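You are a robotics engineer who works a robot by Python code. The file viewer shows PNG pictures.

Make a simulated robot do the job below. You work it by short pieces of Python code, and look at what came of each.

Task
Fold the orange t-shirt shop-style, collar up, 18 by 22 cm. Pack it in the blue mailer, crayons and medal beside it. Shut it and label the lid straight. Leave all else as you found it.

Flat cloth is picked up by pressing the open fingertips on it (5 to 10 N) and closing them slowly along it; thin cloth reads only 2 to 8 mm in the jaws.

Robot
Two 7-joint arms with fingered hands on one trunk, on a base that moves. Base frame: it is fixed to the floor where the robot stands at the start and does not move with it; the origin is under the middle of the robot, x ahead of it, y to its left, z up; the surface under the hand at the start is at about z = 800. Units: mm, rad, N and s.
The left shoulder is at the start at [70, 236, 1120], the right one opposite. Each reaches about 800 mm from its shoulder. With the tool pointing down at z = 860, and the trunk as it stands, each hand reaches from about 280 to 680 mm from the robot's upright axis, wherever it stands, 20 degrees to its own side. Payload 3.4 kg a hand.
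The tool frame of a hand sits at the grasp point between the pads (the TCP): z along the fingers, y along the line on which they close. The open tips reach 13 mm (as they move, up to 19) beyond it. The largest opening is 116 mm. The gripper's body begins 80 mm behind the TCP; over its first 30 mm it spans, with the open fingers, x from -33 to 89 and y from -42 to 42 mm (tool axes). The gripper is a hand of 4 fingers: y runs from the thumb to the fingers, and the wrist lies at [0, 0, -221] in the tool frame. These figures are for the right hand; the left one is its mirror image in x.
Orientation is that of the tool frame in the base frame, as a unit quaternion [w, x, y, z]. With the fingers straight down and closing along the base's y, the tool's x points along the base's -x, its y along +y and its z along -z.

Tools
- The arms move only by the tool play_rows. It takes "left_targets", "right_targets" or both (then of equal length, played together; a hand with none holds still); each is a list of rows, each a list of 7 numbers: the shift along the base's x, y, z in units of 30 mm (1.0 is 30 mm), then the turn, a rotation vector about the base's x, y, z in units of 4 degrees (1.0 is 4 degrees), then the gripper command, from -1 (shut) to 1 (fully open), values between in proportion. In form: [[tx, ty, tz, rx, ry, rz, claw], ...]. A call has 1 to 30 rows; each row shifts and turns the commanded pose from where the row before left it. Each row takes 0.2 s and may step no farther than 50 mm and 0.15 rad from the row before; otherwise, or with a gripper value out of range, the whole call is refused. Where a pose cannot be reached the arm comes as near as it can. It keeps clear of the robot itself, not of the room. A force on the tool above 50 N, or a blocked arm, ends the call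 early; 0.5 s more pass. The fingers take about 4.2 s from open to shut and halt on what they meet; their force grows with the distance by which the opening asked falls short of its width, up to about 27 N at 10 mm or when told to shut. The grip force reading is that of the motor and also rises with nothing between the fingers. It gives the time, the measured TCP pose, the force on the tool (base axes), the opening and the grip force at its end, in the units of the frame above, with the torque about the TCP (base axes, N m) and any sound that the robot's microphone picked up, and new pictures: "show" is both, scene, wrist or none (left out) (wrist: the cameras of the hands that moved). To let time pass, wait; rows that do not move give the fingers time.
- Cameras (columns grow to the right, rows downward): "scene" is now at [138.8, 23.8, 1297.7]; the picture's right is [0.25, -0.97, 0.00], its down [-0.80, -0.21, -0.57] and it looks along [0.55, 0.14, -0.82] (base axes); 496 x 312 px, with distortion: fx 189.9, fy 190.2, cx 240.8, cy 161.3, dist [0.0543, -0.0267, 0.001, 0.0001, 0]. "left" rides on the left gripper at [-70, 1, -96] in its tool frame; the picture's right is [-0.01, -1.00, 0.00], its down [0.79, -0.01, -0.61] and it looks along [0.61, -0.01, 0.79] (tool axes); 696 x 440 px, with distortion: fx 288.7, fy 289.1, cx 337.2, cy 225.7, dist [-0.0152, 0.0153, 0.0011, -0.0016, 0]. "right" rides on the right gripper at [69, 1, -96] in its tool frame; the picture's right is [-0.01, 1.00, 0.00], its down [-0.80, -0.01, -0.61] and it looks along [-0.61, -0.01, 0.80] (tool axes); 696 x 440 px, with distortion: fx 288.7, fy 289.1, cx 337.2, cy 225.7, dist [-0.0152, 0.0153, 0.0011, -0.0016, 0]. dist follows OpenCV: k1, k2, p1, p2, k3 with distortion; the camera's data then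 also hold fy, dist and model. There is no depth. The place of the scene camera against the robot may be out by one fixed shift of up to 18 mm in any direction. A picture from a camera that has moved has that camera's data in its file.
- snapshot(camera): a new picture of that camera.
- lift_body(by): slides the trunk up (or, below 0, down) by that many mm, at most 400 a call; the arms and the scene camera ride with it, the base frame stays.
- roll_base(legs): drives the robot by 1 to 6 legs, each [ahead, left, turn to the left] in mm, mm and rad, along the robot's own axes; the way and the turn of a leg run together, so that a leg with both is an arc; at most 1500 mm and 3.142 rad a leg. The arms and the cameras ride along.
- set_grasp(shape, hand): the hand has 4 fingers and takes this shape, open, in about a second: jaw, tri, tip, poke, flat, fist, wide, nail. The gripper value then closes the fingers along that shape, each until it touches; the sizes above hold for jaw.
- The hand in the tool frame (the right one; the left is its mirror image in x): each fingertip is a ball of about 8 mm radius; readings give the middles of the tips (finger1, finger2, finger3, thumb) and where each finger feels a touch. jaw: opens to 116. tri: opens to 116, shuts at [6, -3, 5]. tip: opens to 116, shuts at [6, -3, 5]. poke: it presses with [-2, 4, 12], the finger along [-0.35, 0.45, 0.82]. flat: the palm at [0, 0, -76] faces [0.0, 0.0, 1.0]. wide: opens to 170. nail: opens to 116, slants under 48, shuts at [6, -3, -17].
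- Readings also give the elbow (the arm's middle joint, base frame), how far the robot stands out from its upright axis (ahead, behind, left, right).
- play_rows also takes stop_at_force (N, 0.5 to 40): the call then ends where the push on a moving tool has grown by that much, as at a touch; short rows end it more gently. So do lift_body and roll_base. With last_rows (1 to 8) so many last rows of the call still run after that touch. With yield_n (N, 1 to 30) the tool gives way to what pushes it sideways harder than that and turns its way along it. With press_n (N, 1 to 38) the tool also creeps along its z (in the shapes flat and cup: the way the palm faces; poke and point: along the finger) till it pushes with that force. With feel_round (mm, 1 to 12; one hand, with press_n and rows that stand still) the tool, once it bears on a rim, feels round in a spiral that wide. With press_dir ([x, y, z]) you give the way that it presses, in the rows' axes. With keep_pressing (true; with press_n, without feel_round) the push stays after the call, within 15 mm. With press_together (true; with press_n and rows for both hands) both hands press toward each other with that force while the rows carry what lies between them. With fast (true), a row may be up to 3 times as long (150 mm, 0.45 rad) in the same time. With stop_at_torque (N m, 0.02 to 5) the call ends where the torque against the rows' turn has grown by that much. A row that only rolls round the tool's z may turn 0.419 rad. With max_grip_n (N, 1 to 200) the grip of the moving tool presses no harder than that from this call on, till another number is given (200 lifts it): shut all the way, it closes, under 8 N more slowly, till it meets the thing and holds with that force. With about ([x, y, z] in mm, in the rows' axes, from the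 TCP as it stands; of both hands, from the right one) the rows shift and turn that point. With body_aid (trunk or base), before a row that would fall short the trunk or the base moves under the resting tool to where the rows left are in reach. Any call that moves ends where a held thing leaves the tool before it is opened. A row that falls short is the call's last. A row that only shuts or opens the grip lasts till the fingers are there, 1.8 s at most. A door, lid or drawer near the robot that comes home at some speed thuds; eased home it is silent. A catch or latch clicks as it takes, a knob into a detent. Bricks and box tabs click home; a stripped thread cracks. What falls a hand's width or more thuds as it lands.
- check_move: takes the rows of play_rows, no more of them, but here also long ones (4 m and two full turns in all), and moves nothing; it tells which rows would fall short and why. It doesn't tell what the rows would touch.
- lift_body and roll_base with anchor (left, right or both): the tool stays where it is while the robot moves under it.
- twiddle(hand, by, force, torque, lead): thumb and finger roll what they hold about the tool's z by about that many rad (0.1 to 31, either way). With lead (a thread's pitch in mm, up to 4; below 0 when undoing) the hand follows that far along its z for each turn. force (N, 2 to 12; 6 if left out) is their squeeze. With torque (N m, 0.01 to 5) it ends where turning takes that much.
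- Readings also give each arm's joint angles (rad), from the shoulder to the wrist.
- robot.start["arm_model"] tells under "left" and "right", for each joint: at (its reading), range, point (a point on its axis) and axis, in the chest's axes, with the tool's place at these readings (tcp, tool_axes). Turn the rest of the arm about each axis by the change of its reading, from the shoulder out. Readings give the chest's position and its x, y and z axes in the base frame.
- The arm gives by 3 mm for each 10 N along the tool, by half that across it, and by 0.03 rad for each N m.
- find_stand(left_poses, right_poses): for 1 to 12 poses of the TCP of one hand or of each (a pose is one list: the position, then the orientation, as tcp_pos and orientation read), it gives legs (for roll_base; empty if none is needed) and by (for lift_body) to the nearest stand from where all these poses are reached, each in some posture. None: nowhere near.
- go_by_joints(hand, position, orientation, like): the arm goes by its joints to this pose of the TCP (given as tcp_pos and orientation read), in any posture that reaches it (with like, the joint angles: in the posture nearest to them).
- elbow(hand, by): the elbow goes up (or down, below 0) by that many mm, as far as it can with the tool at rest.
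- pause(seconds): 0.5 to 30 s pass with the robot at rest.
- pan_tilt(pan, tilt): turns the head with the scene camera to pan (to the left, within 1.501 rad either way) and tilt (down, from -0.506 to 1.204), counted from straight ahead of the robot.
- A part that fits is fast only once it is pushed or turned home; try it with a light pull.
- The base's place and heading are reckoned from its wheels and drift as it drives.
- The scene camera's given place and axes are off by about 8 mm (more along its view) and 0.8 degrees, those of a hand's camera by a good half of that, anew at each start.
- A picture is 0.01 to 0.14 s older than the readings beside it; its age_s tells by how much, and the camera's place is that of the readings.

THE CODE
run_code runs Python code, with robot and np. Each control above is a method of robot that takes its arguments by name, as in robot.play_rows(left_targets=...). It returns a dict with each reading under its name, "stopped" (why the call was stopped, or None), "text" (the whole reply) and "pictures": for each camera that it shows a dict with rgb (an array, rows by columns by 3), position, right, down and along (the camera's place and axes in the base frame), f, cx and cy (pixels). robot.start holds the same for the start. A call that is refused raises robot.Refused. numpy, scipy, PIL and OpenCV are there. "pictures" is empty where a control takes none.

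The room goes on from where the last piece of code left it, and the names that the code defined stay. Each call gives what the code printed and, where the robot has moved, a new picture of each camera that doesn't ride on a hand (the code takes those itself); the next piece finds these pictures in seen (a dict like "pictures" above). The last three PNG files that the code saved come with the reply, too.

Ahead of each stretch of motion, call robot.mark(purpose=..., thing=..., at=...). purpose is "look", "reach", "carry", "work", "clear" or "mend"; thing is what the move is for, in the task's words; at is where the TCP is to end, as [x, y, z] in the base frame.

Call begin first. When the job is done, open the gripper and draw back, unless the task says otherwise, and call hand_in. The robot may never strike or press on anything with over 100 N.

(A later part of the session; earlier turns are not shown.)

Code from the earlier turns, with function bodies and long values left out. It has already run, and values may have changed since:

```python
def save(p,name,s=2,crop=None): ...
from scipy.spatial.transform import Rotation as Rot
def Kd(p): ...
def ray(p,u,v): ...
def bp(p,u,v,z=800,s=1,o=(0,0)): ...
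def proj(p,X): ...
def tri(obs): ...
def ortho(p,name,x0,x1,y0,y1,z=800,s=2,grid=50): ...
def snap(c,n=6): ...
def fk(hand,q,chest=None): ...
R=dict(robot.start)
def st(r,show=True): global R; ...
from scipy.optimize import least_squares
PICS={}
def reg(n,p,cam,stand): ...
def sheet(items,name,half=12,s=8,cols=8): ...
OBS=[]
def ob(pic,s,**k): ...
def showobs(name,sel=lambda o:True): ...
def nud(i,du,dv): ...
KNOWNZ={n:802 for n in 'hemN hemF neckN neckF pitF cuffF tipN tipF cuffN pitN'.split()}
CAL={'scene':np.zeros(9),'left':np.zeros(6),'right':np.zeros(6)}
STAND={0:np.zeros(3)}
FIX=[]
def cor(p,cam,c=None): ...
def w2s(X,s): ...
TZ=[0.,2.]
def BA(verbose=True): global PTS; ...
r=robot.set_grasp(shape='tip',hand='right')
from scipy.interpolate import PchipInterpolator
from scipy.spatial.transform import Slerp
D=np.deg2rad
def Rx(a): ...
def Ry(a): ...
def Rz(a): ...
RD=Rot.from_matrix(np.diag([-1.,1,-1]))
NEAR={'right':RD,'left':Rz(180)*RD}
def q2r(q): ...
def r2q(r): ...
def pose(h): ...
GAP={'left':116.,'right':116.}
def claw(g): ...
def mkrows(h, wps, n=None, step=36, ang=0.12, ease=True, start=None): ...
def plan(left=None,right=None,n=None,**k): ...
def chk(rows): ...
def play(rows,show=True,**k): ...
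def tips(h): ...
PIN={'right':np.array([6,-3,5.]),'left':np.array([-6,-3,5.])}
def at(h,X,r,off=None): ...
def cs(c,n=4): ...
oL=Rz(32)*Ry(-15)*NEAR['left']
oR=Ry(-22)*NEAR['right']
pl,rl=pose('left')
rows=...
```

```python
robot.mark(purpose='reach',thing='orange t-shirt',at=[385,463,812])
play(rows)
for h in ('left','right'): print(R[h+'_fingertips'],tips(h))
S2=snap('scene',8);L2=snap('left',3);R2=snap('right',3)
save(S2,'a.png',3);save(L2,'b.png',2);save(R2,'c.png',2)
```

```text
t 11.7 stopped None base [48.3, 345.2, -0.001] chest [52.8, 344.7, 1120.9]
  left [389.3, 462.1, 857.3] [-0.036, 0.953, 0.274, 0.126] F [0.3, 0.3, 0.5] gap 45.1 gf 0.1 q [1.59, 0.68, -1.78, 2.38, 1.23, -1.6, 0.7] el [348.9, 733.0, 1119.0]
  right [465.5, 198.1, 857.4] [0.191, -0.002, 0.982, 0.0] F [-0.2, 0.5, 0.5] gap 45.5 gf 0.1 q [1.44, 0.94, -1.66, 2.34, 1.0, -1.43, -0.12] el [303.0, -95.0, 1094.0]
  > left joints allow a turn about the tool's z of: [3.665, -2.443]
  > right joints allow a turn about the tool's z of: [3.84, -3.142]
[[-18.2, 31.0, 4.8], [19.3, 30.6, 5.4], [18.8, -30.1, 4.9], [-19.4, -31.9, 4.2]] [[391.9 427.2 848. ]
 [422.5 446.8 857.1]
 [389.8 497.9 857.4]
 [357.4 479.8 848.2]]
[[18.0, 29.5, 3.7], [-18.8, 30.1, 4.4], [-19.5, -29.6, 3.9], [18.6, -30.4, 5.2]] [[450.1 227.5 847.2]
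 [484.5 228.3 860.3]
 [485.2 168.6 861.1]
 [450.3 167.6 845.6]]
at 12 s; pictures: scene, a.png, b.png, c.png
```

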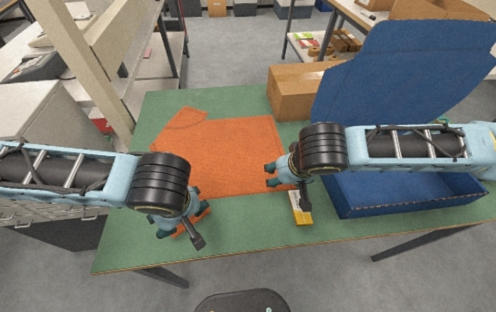

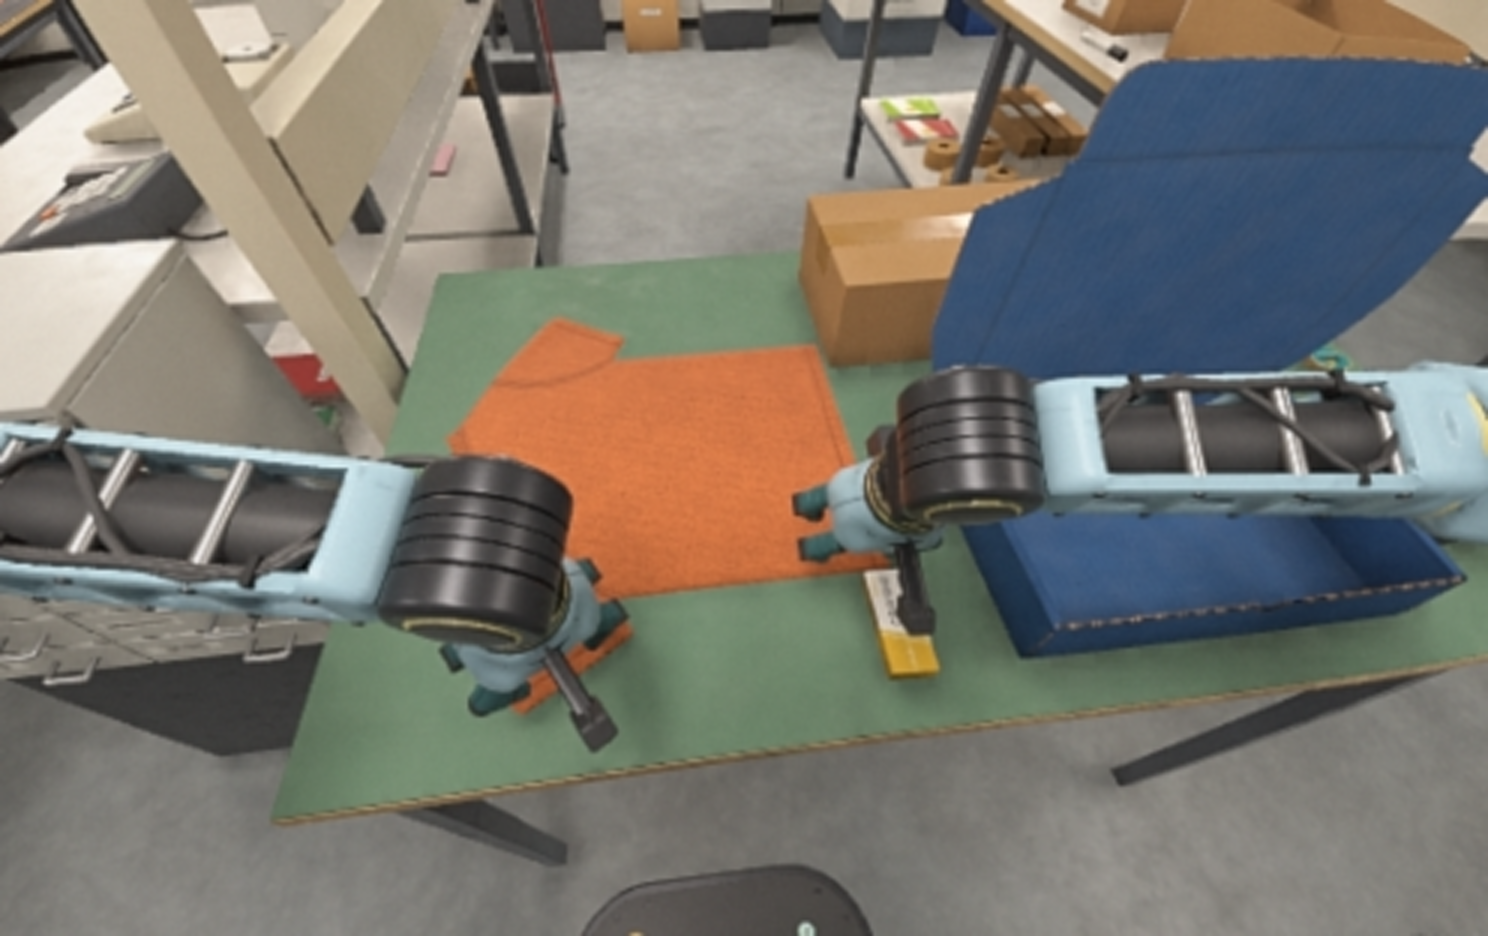

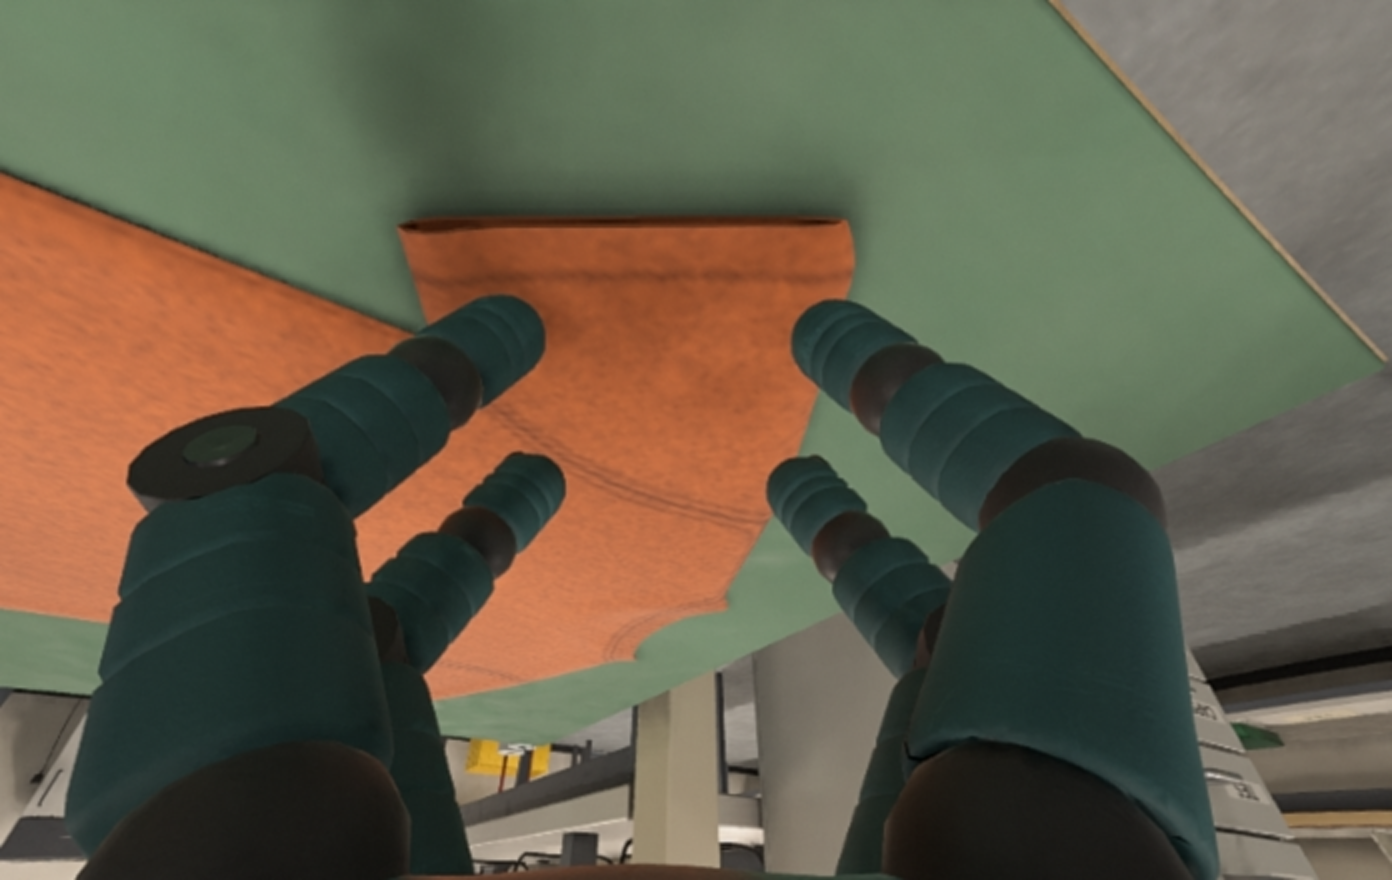

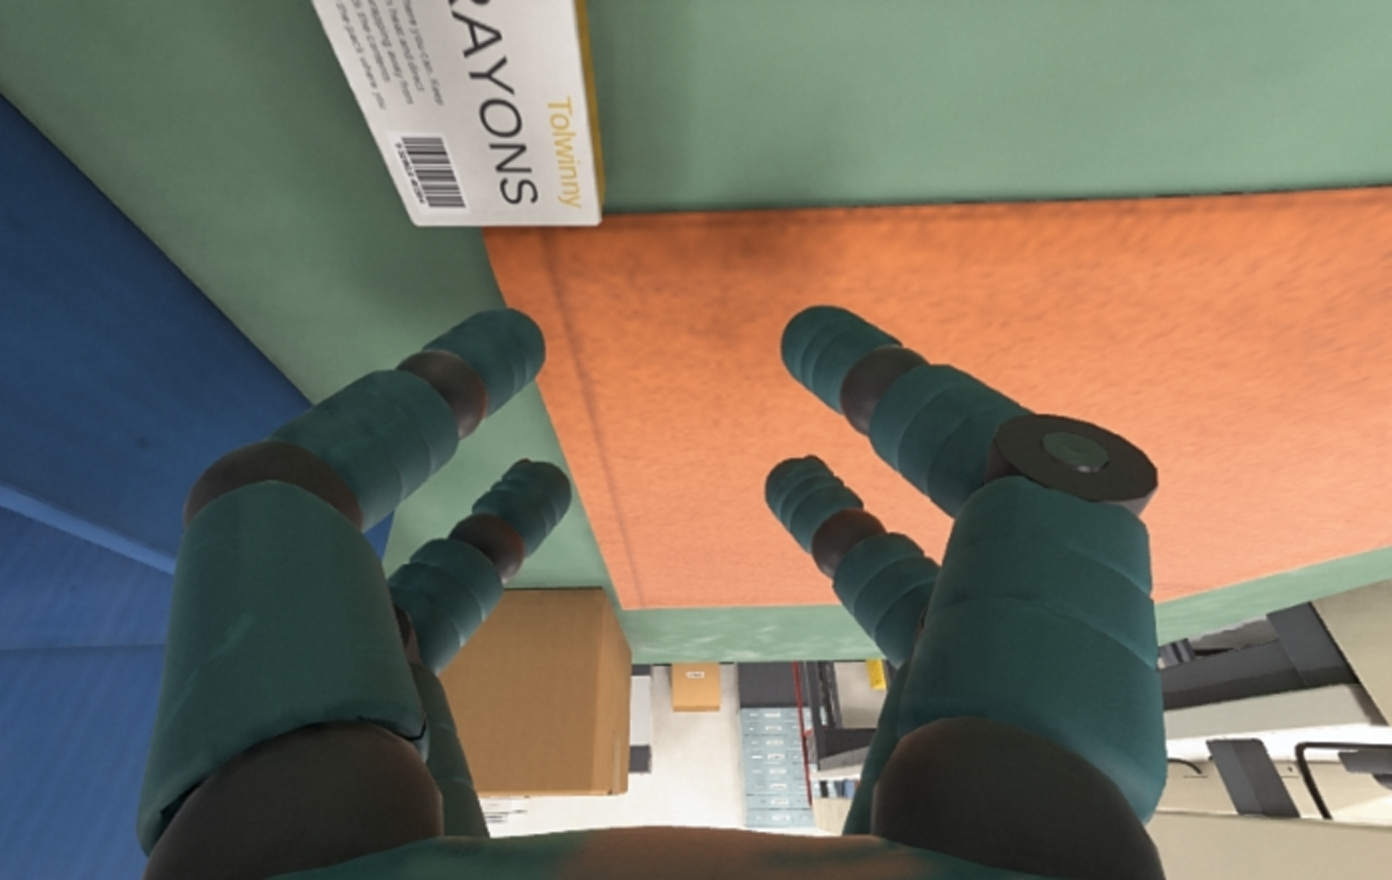

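```python
reg('S2',S2,'scene',1);reg('L2',L2,'left',1);reg('R2',R2,'right',1)
ob('L2',2,cuffN=(400,224),tipN=(848,221),neckN=(726,609),neckF=(634,660),tabNL=(1391,365))
ob('R2',2,crFL=(601,223),crFR=(416,225),hemF=(624,609),cartNL=(603,587))
ob('S2',3,hemF=(813,346),tipF=(558,316),cuffF=(624,338),neckF=(448,438),cartFL=(799,277),cartNL=(833,367),boxFL=(1021,658),tabNL=(271,820),tabFL=(439,273),wingL=(975,209),lidTL=(1066,166),crNR=(938,669))
ob('S0',6,wingL=(240*6+106,292),lidTL=(240*6+268,224))
BA()
for n in PTS: print(n,np.round(w2s(PTS[n],STAND[1]),1))
sheet([(f'{i} {o[0]} {o[1]}',PICS[o[0]][0],(o[2],o[3])) for i,o in enumerate(OBS) if i>57],'a.png',cols=7)
save(S2,'b.png',7,(300,10,496,140))
```

```text
{'scene': array([-0.002, -0.01 , -0.01 , -2.81 ,  2.278,  1.627,  8.607,  5.392, -8.343]), 'left': array([-0.003, -0.001, -0.004,  1.175,  1.481,  1.639]), 'right': array([ 0.002, -0.   ,  0.013,  2.211,  0.27 , -1.197])} 1.892841148934756 {0: array([0., 0., 0.]), 1: array([-0.565, -1.641, -0.001])}
rms 0.7347396785997005 [(30, ['L1', 'cuffN'], array([-0.5, -2.2])), (31, ['L0', 'tabNL'], array([0.2, 2.8])), (48, ['S0', 'tipN'], array([3.1, 1.1])), (53, ['S0', 'pitF'], array([-2.6,  0.3])), (72, ['S2', 'cartNL'], array([-2.1,  0.3]))]
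boxBL [594.9  72.8 801.9]
boxFL [355.8  69.5 801.7]
cartFL [937.1 152.2 801.9]
cartNL [738.6 150.5 801.8]
crFL [444.2 185.9 816.2]
crFR [443.5 146.4 816.5]
crNR [348.5 147.5 816. ]
cuffF [822.  409.2 804.1]
cuffN [411.3 401.  805.8]
hemF [782.2 161.3 804. ]
hemN [452.2 154.8 803.6]
lidTL [ 596.6   60.8 1100.5]
neckF [666.  607.6 804. ]
neckN [558.  606.8 804.2]
pitF [781.4 417.6 803.8]
pitN [446.8 417.1 803.1]
tabFL [995.7 676.9 801.9]
tabNL [299.6 666.1 801.3]
tipF [876.7 498.5 803.9]
tipN [353.5 490.4 804.5]
wingL [ 595.2  116.1 1073.6]
at 12 s; pictures: a.png, b.png
```

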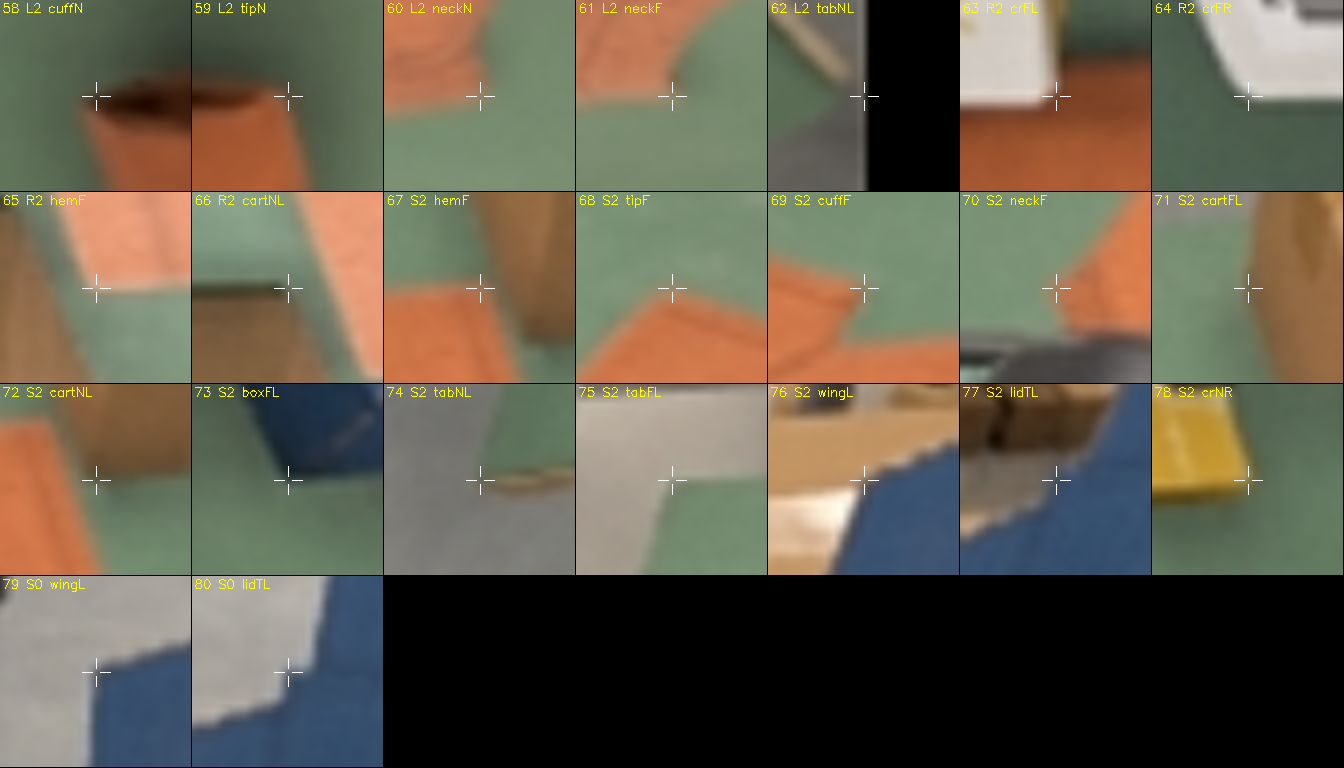

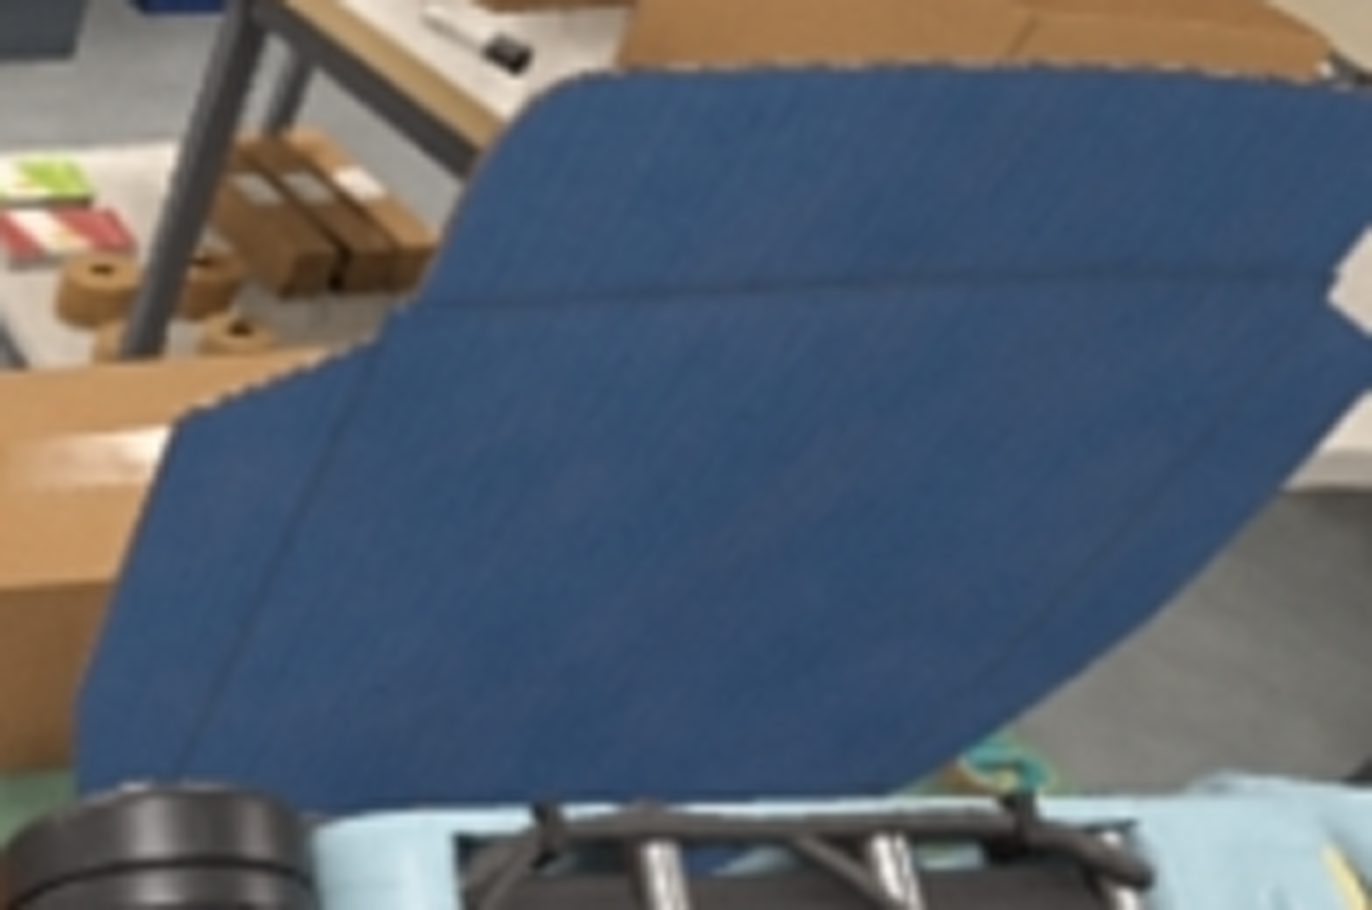

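```python
oL=Rz(32.7)*Ry(4)*NEAR['left']; oR=Ry(4)*RD
INB={'left':np.array([19,0,5.]),'right':np.array([-19,0,5.])}   # pair away from the camera
OUT={'left':np.array([-19,0,5.]),'right':np.array([19,0,5.])}
rows=plan(left=[(at('left',[387,461,838],oL,INB['left']),oL,44),(at('left',[387,461,817],oL,INB['left']),oL,44)],
          right=[(at('right',[463,238,838],oR,INB['right']),oR,44),(at('right',[463,238,817],oR,INB['right']),oR,44)],step=14)
chk(rows)
robot.mark(purpose='reach',thing='orange t-shirt',at=[371,450,817])
play(rows)
def hold(n,hs=('left','right')): return {h+'_targets':[[0,0,0,0,0,0,claw(GAP[h])]]*n for h in hs}
play(hold(5),press_n=7)
for h in ('left','right'): print(tips(h))
def look(s=1.6):
    global Sx,Lx,Rx_
    Sx=cs('scene',6);Lx=cs('left',2);Rx_=cs('right',2)
    save(Sx,'a.png',3);save(Lx,'b.png',s);save(Rx_,'c.png',s)
look()
```

```text
check 7 rows: every row is in reach
left fingertips at the last pose, as now bent (base frame): [[372.0, 414.0, 819.0], [404.0, 435.0, 817.0], [371.0, 486.0, 817.0], [338.0, 467.0, 819.0]]
right fingertips at the last pose, as now bent (base frame): [[425.0, 268.0, 820.0], [463.0, 268.0, 818.0], [463.0, 208.0, 818.0], [425.0, 207.0, 819.0]]
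t 13.6 stopped None base [48.2, 345.2, -0.001] chest [53.1, 345.1, 1120.9]
  left [371.7, 451.2, 823.4] [0.011, 0.959, 0.28, -0.035] F [0.7, 0.2, -0.7] gap 43.2 gf 0.1 q [1.45, 0.79, -1.73, 2.26, 1.41, -1.4, 0.47] el [329.0, 757.0, 1091.0]
  right [444.6, 238.2, 823.4] [-0.035, -0.001, 0.999, 0.001] F [0.4, -1.2, 0.8] gap 43.2 gf 0.0 q [1.37, 0.7, -1.59, 1.97, 1.44, -1.51, -0.3] el [345.0, -44.0, 1075.0]
  > left joints allow a turn about the tool's z of: [3.491, -2.443]
  > right joints allow a turn about the tool's z of: [3.316, -2.618]
t 15.3 stopped None base [48.2, 345.2, -0.001] chest [51.7, 344.9, 1121.0]
  left [371.2, 450.7, 815.3] [0.01, 0.96, 0.28, -0.032] F [0.1, -0.3, 8.6] gap 43.7 gf 0.0 q [1.43, 0.79, -1.74, 2.25, 1.38, -1.39, 0.48] el [330.0, 755.0, 1087.0]
  right [444.1, 238.0, 815.8] [-0.032, -0.001, 0.999, 0.002] F [-0.6, 0.1, 5.3] gap 44.4 gf 0.1 q [1.36, 0.7, -1.6, 1.96, 1.41, -1.49, -0.3] el [344.0, -44.0, 1071.0]
  > left joints allow a turn about the tool's z of: [3.491, -2.618]
  > right joints allow a turn about the tool's z of: [3.316, -2.618]
[[370.8 414.7 811.7]
 [404.1 434.8 809.5]
 [371.1 485.9 810.5]
 [339.  466.2 811.6]]
[[425.5 267.6 812.8]
 [462.1 268.  811.2]
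 [463.1 207.  810.8]
 [424.9 207.9 811.7]]
at 15 s; pictures: scene, a.png, b.png, c.png
```

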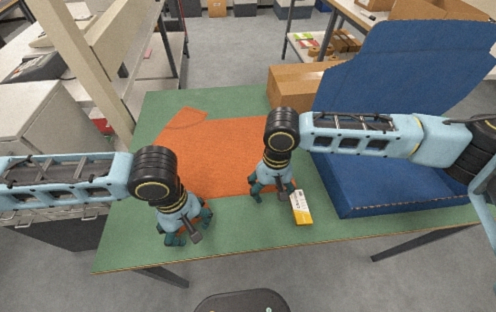

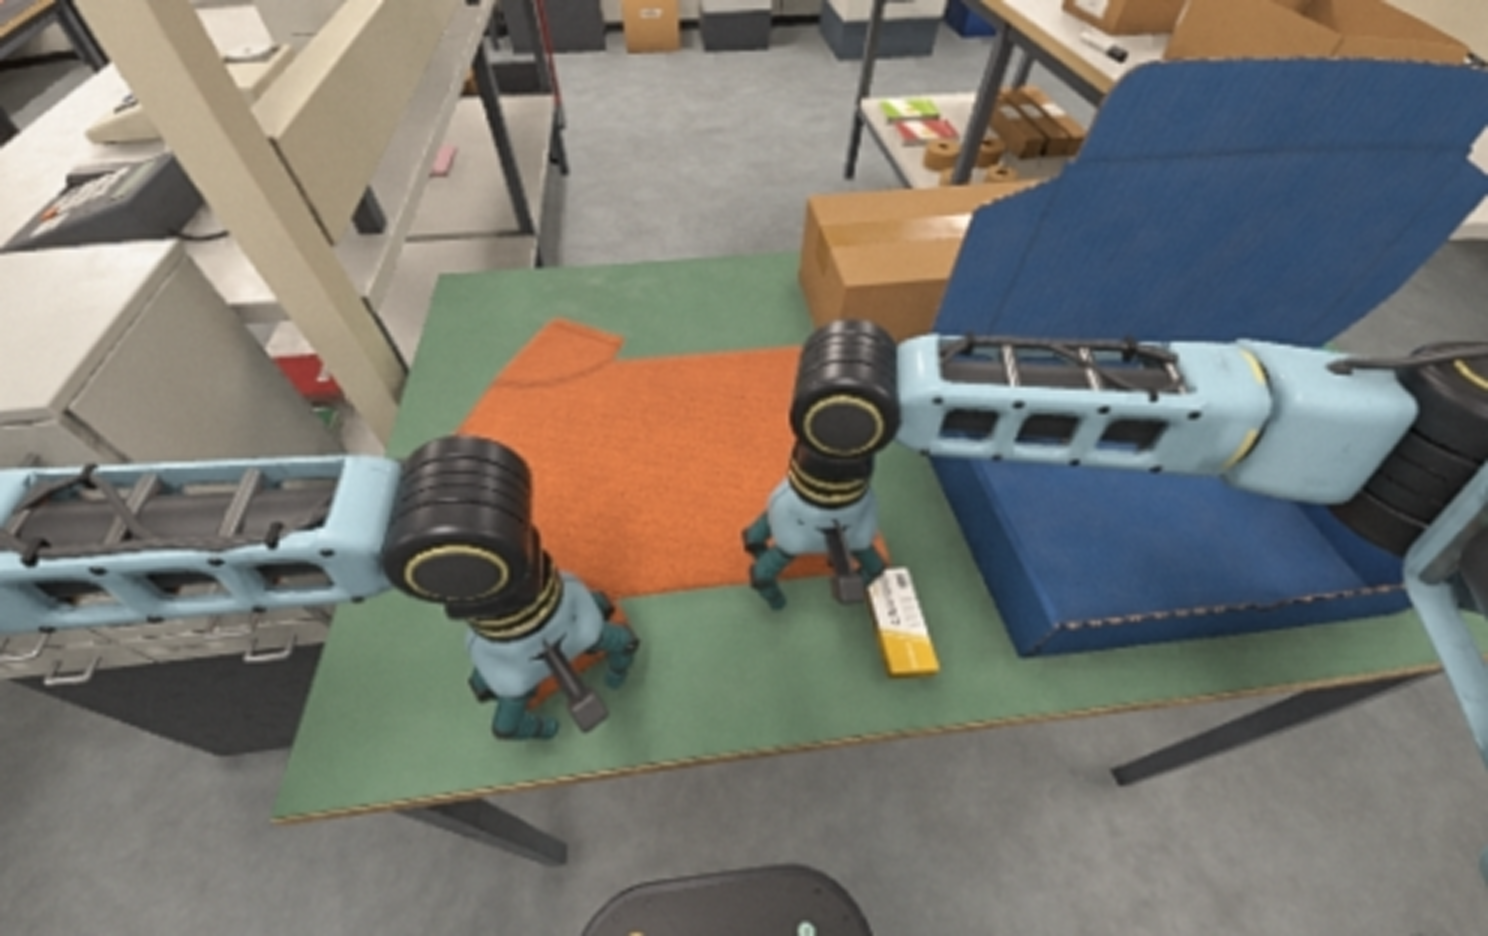

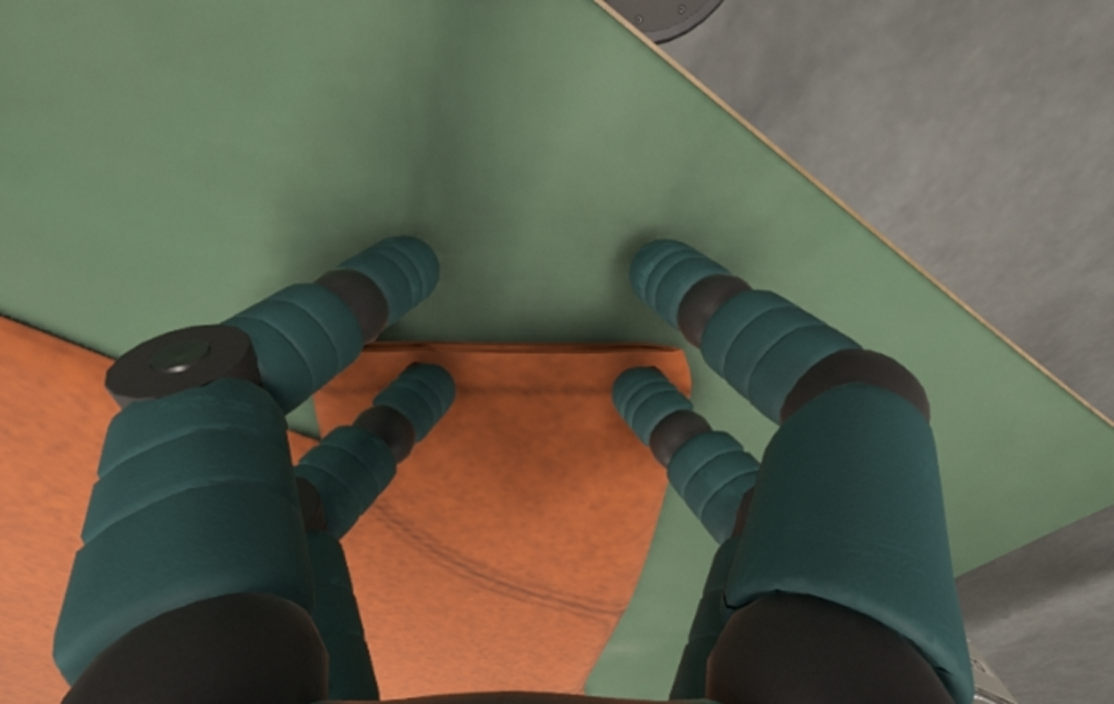

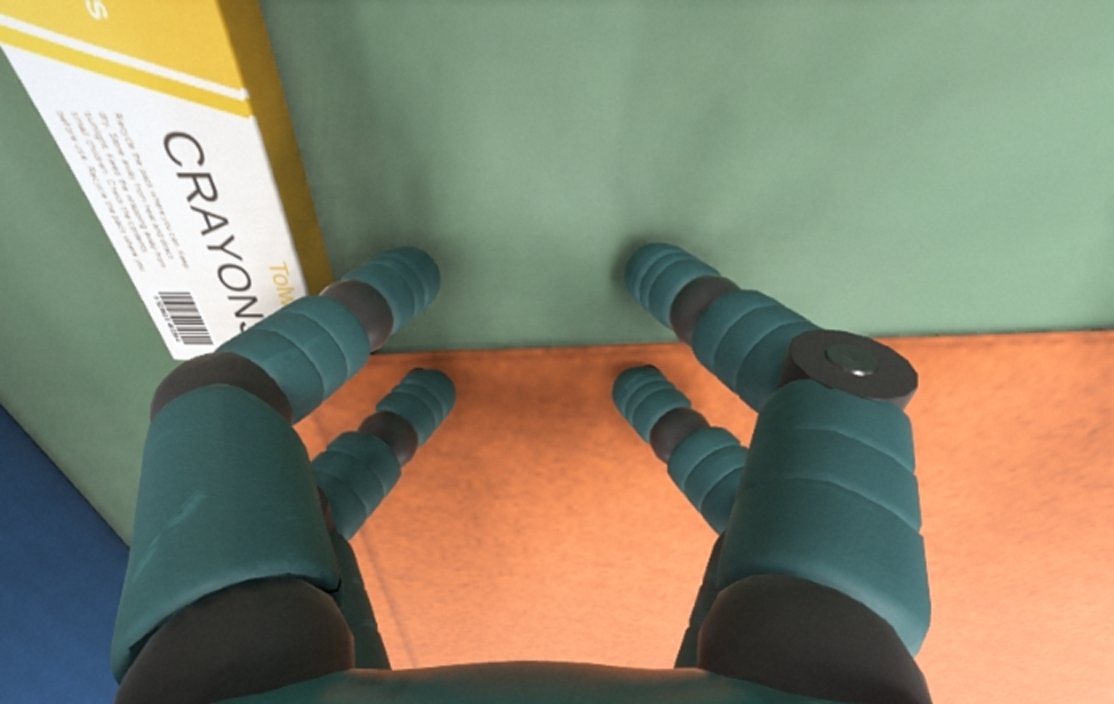

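```python
def pinch_rows(h,shift=(0,0,0),n=10,extra=3):
    g0=GAP[h];s=np.array(shift,float)/30/n
    return [[*map(float,s),0,0,0,claw(g0*(1-(i+1)/n))] for i in range(n)]+[[0,0,0,0,0,0,-1.]]*extra
robot.mark(purpose='work',thing='orange t-shirt',at=[371,450,815])
play(dict(left_targets=pinch_rows('left'),right_targets=pinch_rows('right',(0,15,0))),press_n=7)
for h in ('left','right'): print(R[h+'_fingertips'])
look()
```

```text
t 18.6 stopped None base [48.2, 345.2, -0.001] chest [52.1, 345.3, 1120.9]
  left [370.9, 451.3, 815.1] [0.011, 0.959, 0.28, -0.033] F [1.4, 0.8, 5.9] gap 0.0 gf 26.8 q [1.43, 0.79, -1.74, 2.26, 1.38, -1.39, 0.48] el [329.0, 756.0, 1087.0]
  right [443.6, 254.4, 815.4] [-0.031, -0.002, 1.0, 0.003] F [0.6, 2.8, 7.5] gap 0.0 gf 26.8 q [1.35, 0.64, -1.6, 1.94, 1.41, -1.5, -0.27] el [351.0, -32.0, 1069.0]
  > left joints allow a turn about the tool's z of: [3.491, -2.618]
  > right joints allow a turn about the tool's z of: [3.316, -2.618]
[[-18.9, 6.0, 6.2], [18.9, 6.0, 3.9], [19.1, -9.4, 4.0], [-19.1, -2.8, 3.5]]
[[18.6, 5.3, 7.2], [-19.3, 4.3, 3.3], [-18.7, -12.6, 3.0], [18.7, -2.8, 4.7]]
at 19 s; pictures: scene, a.png, b.png, c.png
```

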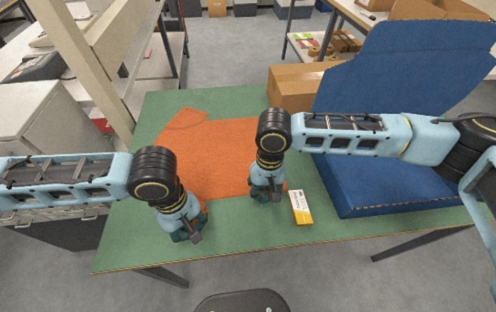

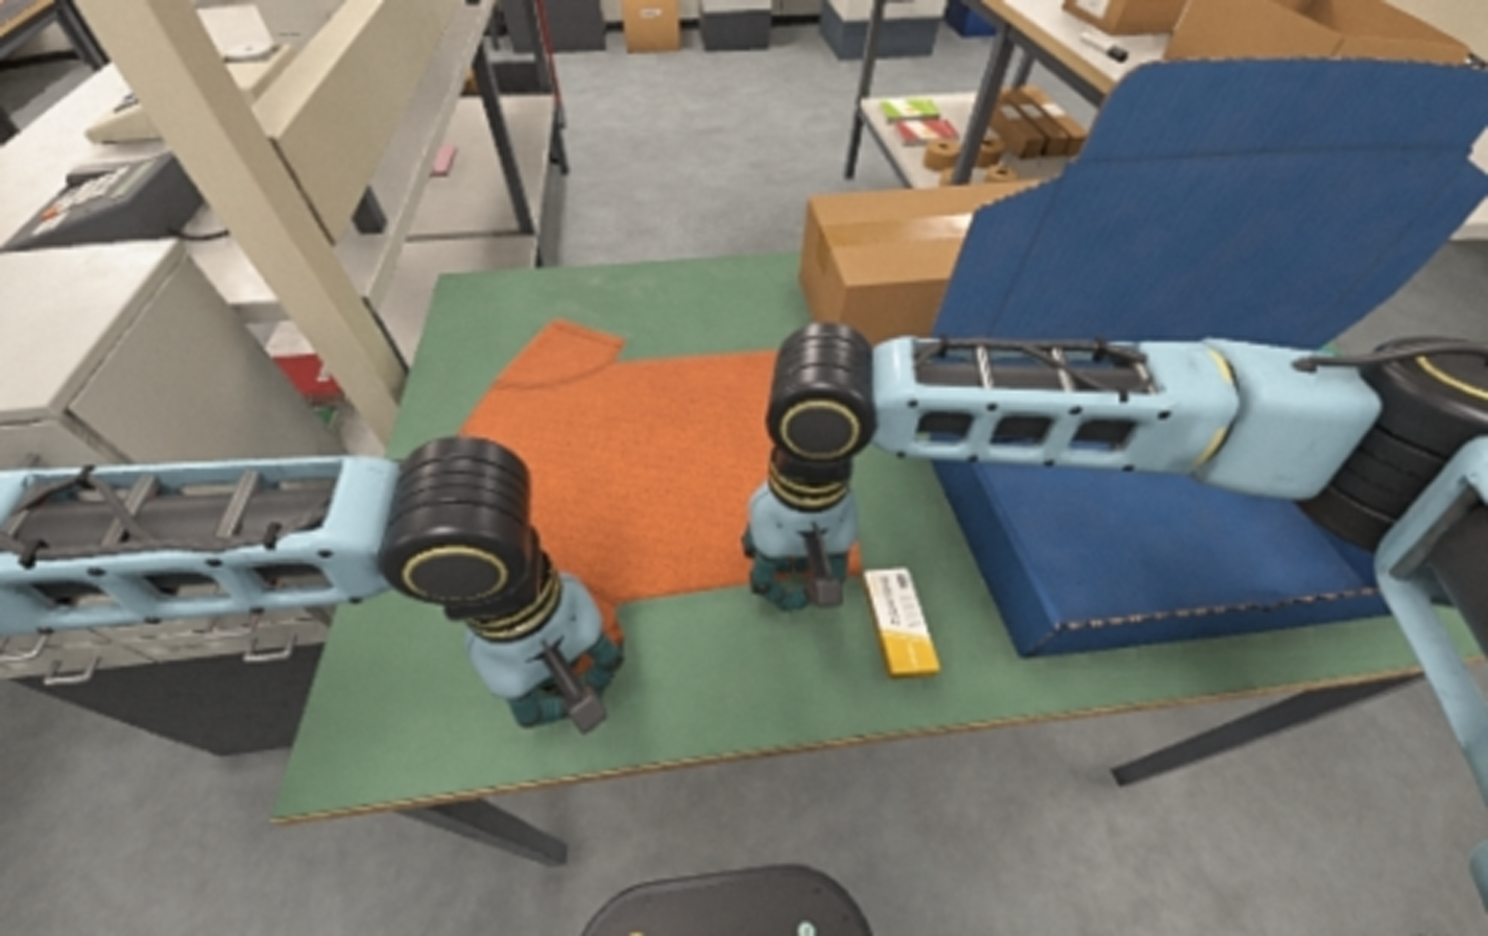

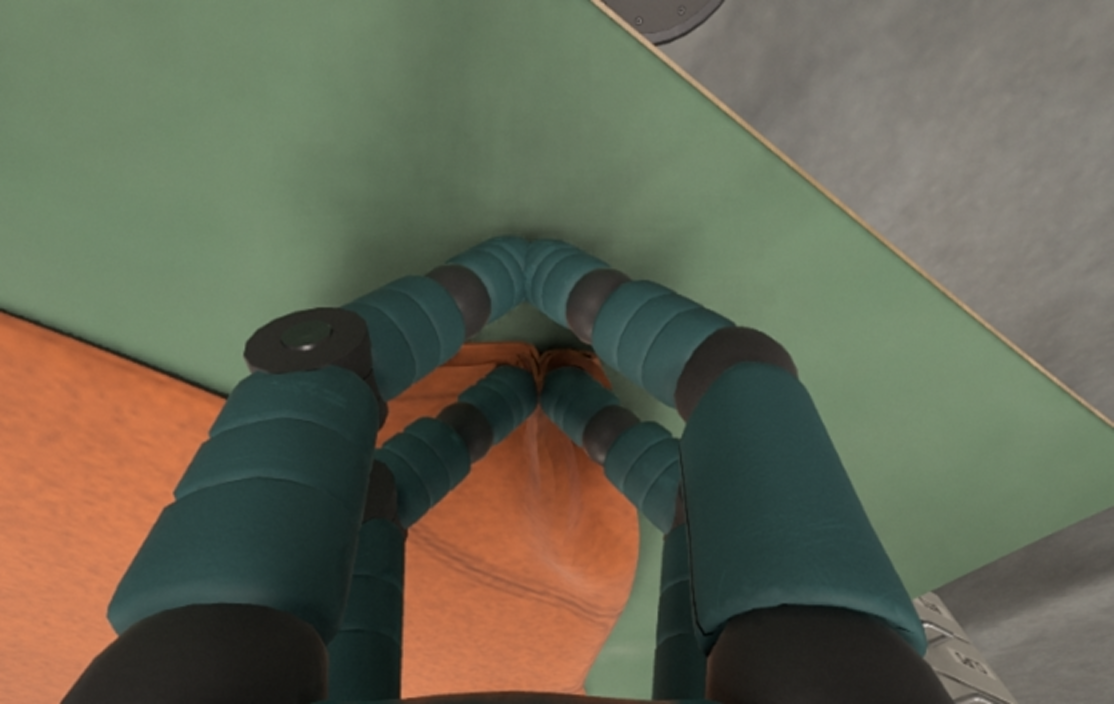

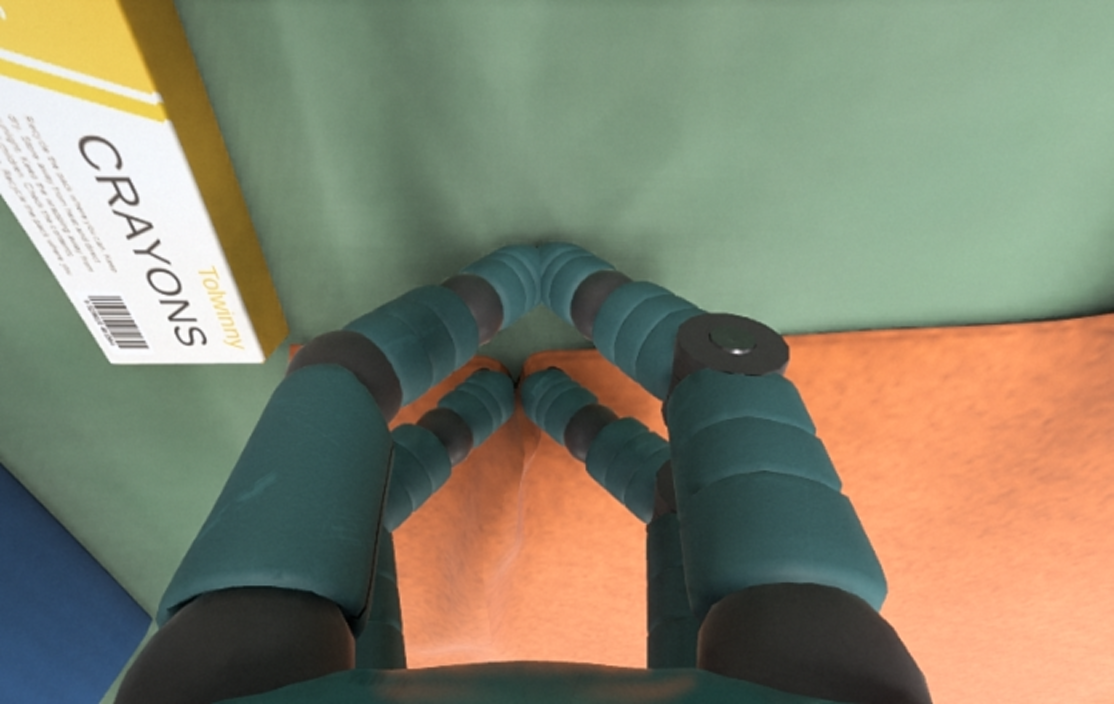

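```python
robot.mark(purpose='carry',thing='orange t-shirt',at=[251,499,842])
pl,rl=pose('left');pr,rr=pose('right')
play(plan(left=[(pl+[0,4,14],),(pl+[-4,18,27],)],right=[(pr+[0,4,14],),(pr+[-4,18,27],)],step=9))
Sa=cs('scene',3);La=cs('left',1);Ra=cs('right',1)
save(Sa,'a.png',3);save(La,'b.png',1.6);save(Ra,'c.png',1.6)
```

```text
t 20.3 stopped None base [48.3, 345.2, -0.001] chest [53.1, 345.4, 1120.9]
  left [366.8, 468.5, 840.7] [0.012, 0.959, 0.28, -0.035] F [0.9, -0.3, -0.1] gap 0.0 gf 27.5 q [1.48, 0.88, -1.7, 2.32, 1.45, -1.43, 0.44] el [315.0, 774.0, 1099.0]
  right [439.4, 270.8, 840.0] [-0.035, 0.002, 0.999, -0.001] F [1.6, -0.1, 0.9] gap 0.0 gf 26.9 q [1.39, 0.59, -1.56, 1.94, 1.46, -1.56, -0.22] el [360.0, -19.0, 1077.0]
  > left joints allow a turn about the tool's z of: [3.316, -2.618]
  > right joints allow a turn about the tool's z of: [3.142, -2.793]
at 20 s; pictures: scene, a.png, b.png, c.png
```

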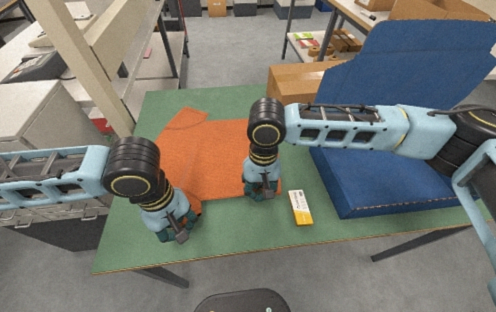

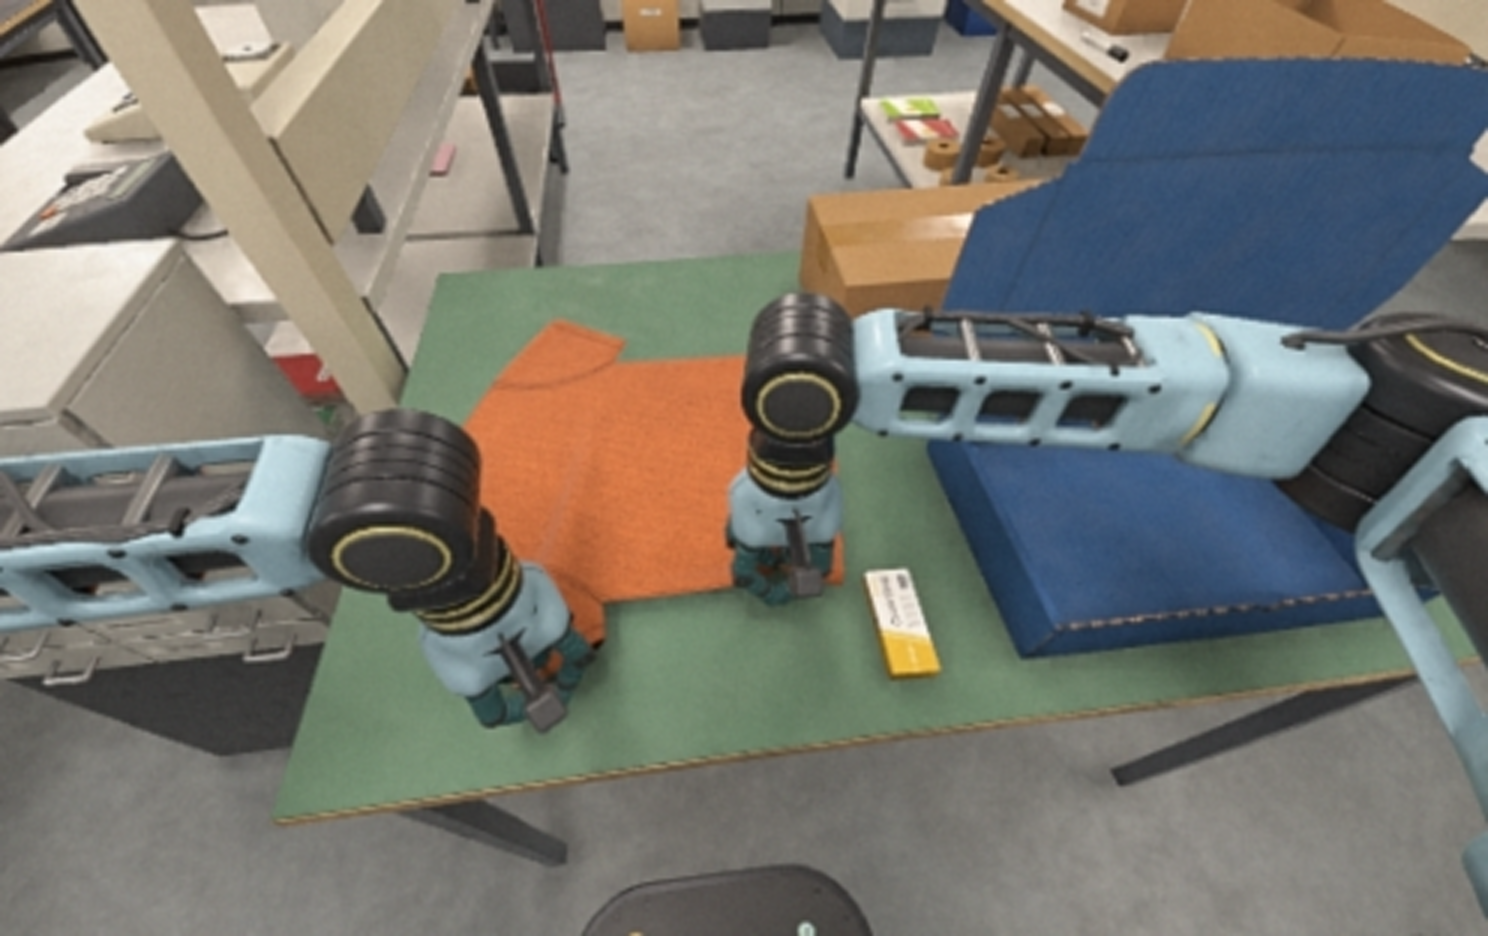

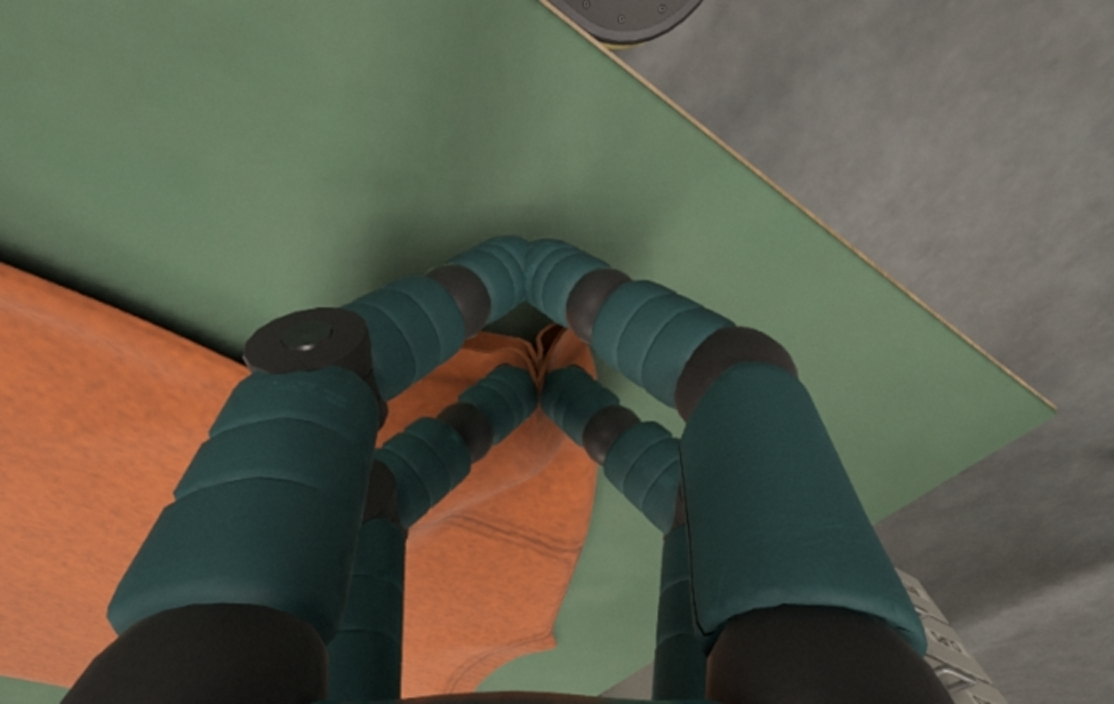

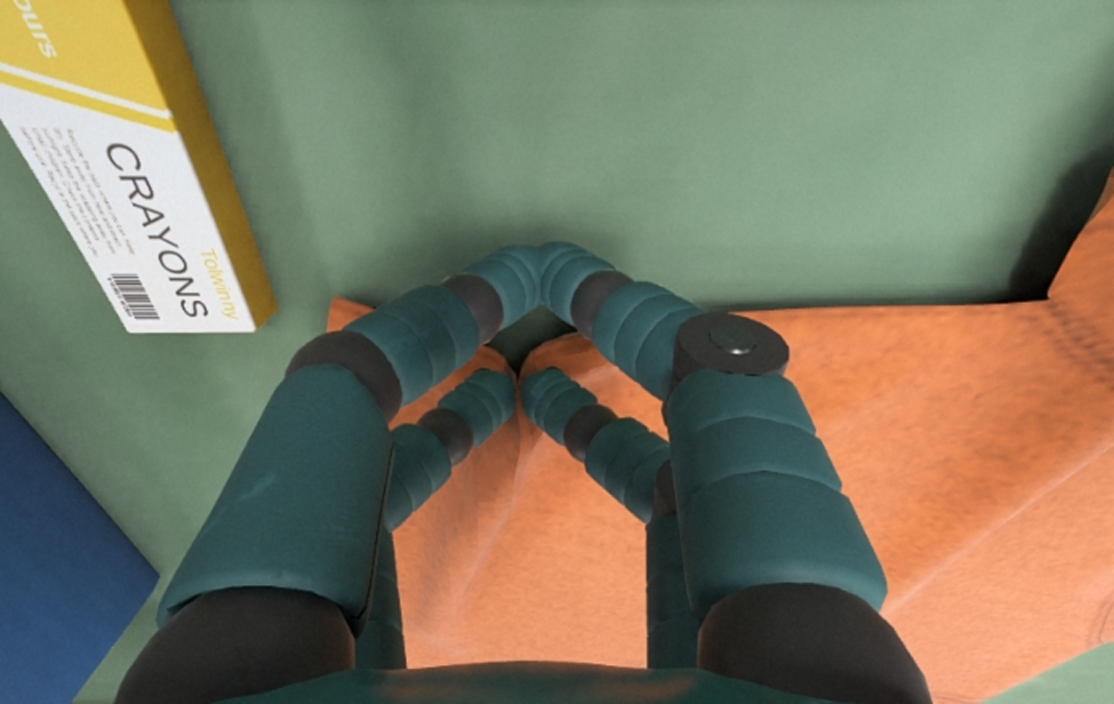

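```python
play_r=st(robot.roll_base(legs=[[-120,25,0]]))
look()
ortho(Sx,'a.png',200,900,50,750,s=1.4,z=804)
```

```text
t 24.5 stopped None base [-70.2, 369.7, 0.0] chest [-69.6, 369.4, 1120.9]
  left [244.4, 492.3, 840.2] [0.011, 0.96, 0.279, -0.036] F [0.3, -0.1, 0.2] gap 0.0 gf 27.1 q [1.48, 0.88, -1.7, 2.32, 1.45, -1.44, 0.44] el [192.0, 797.0, 1099.0]
  right [316.7, 294.5, 839.6] [-0.036, 0.003, 0.999, 0.0] F [0.1, -0.2, 0.4] gap 0.0 gf 27.2 q [1.39, 0.59, -1.56, 1.94, 1.46, -1.56, -0.22] el [236.0, 4.0, 1076.0]
at 25 s; pictures: scene, b.png, c.png, a.png
```

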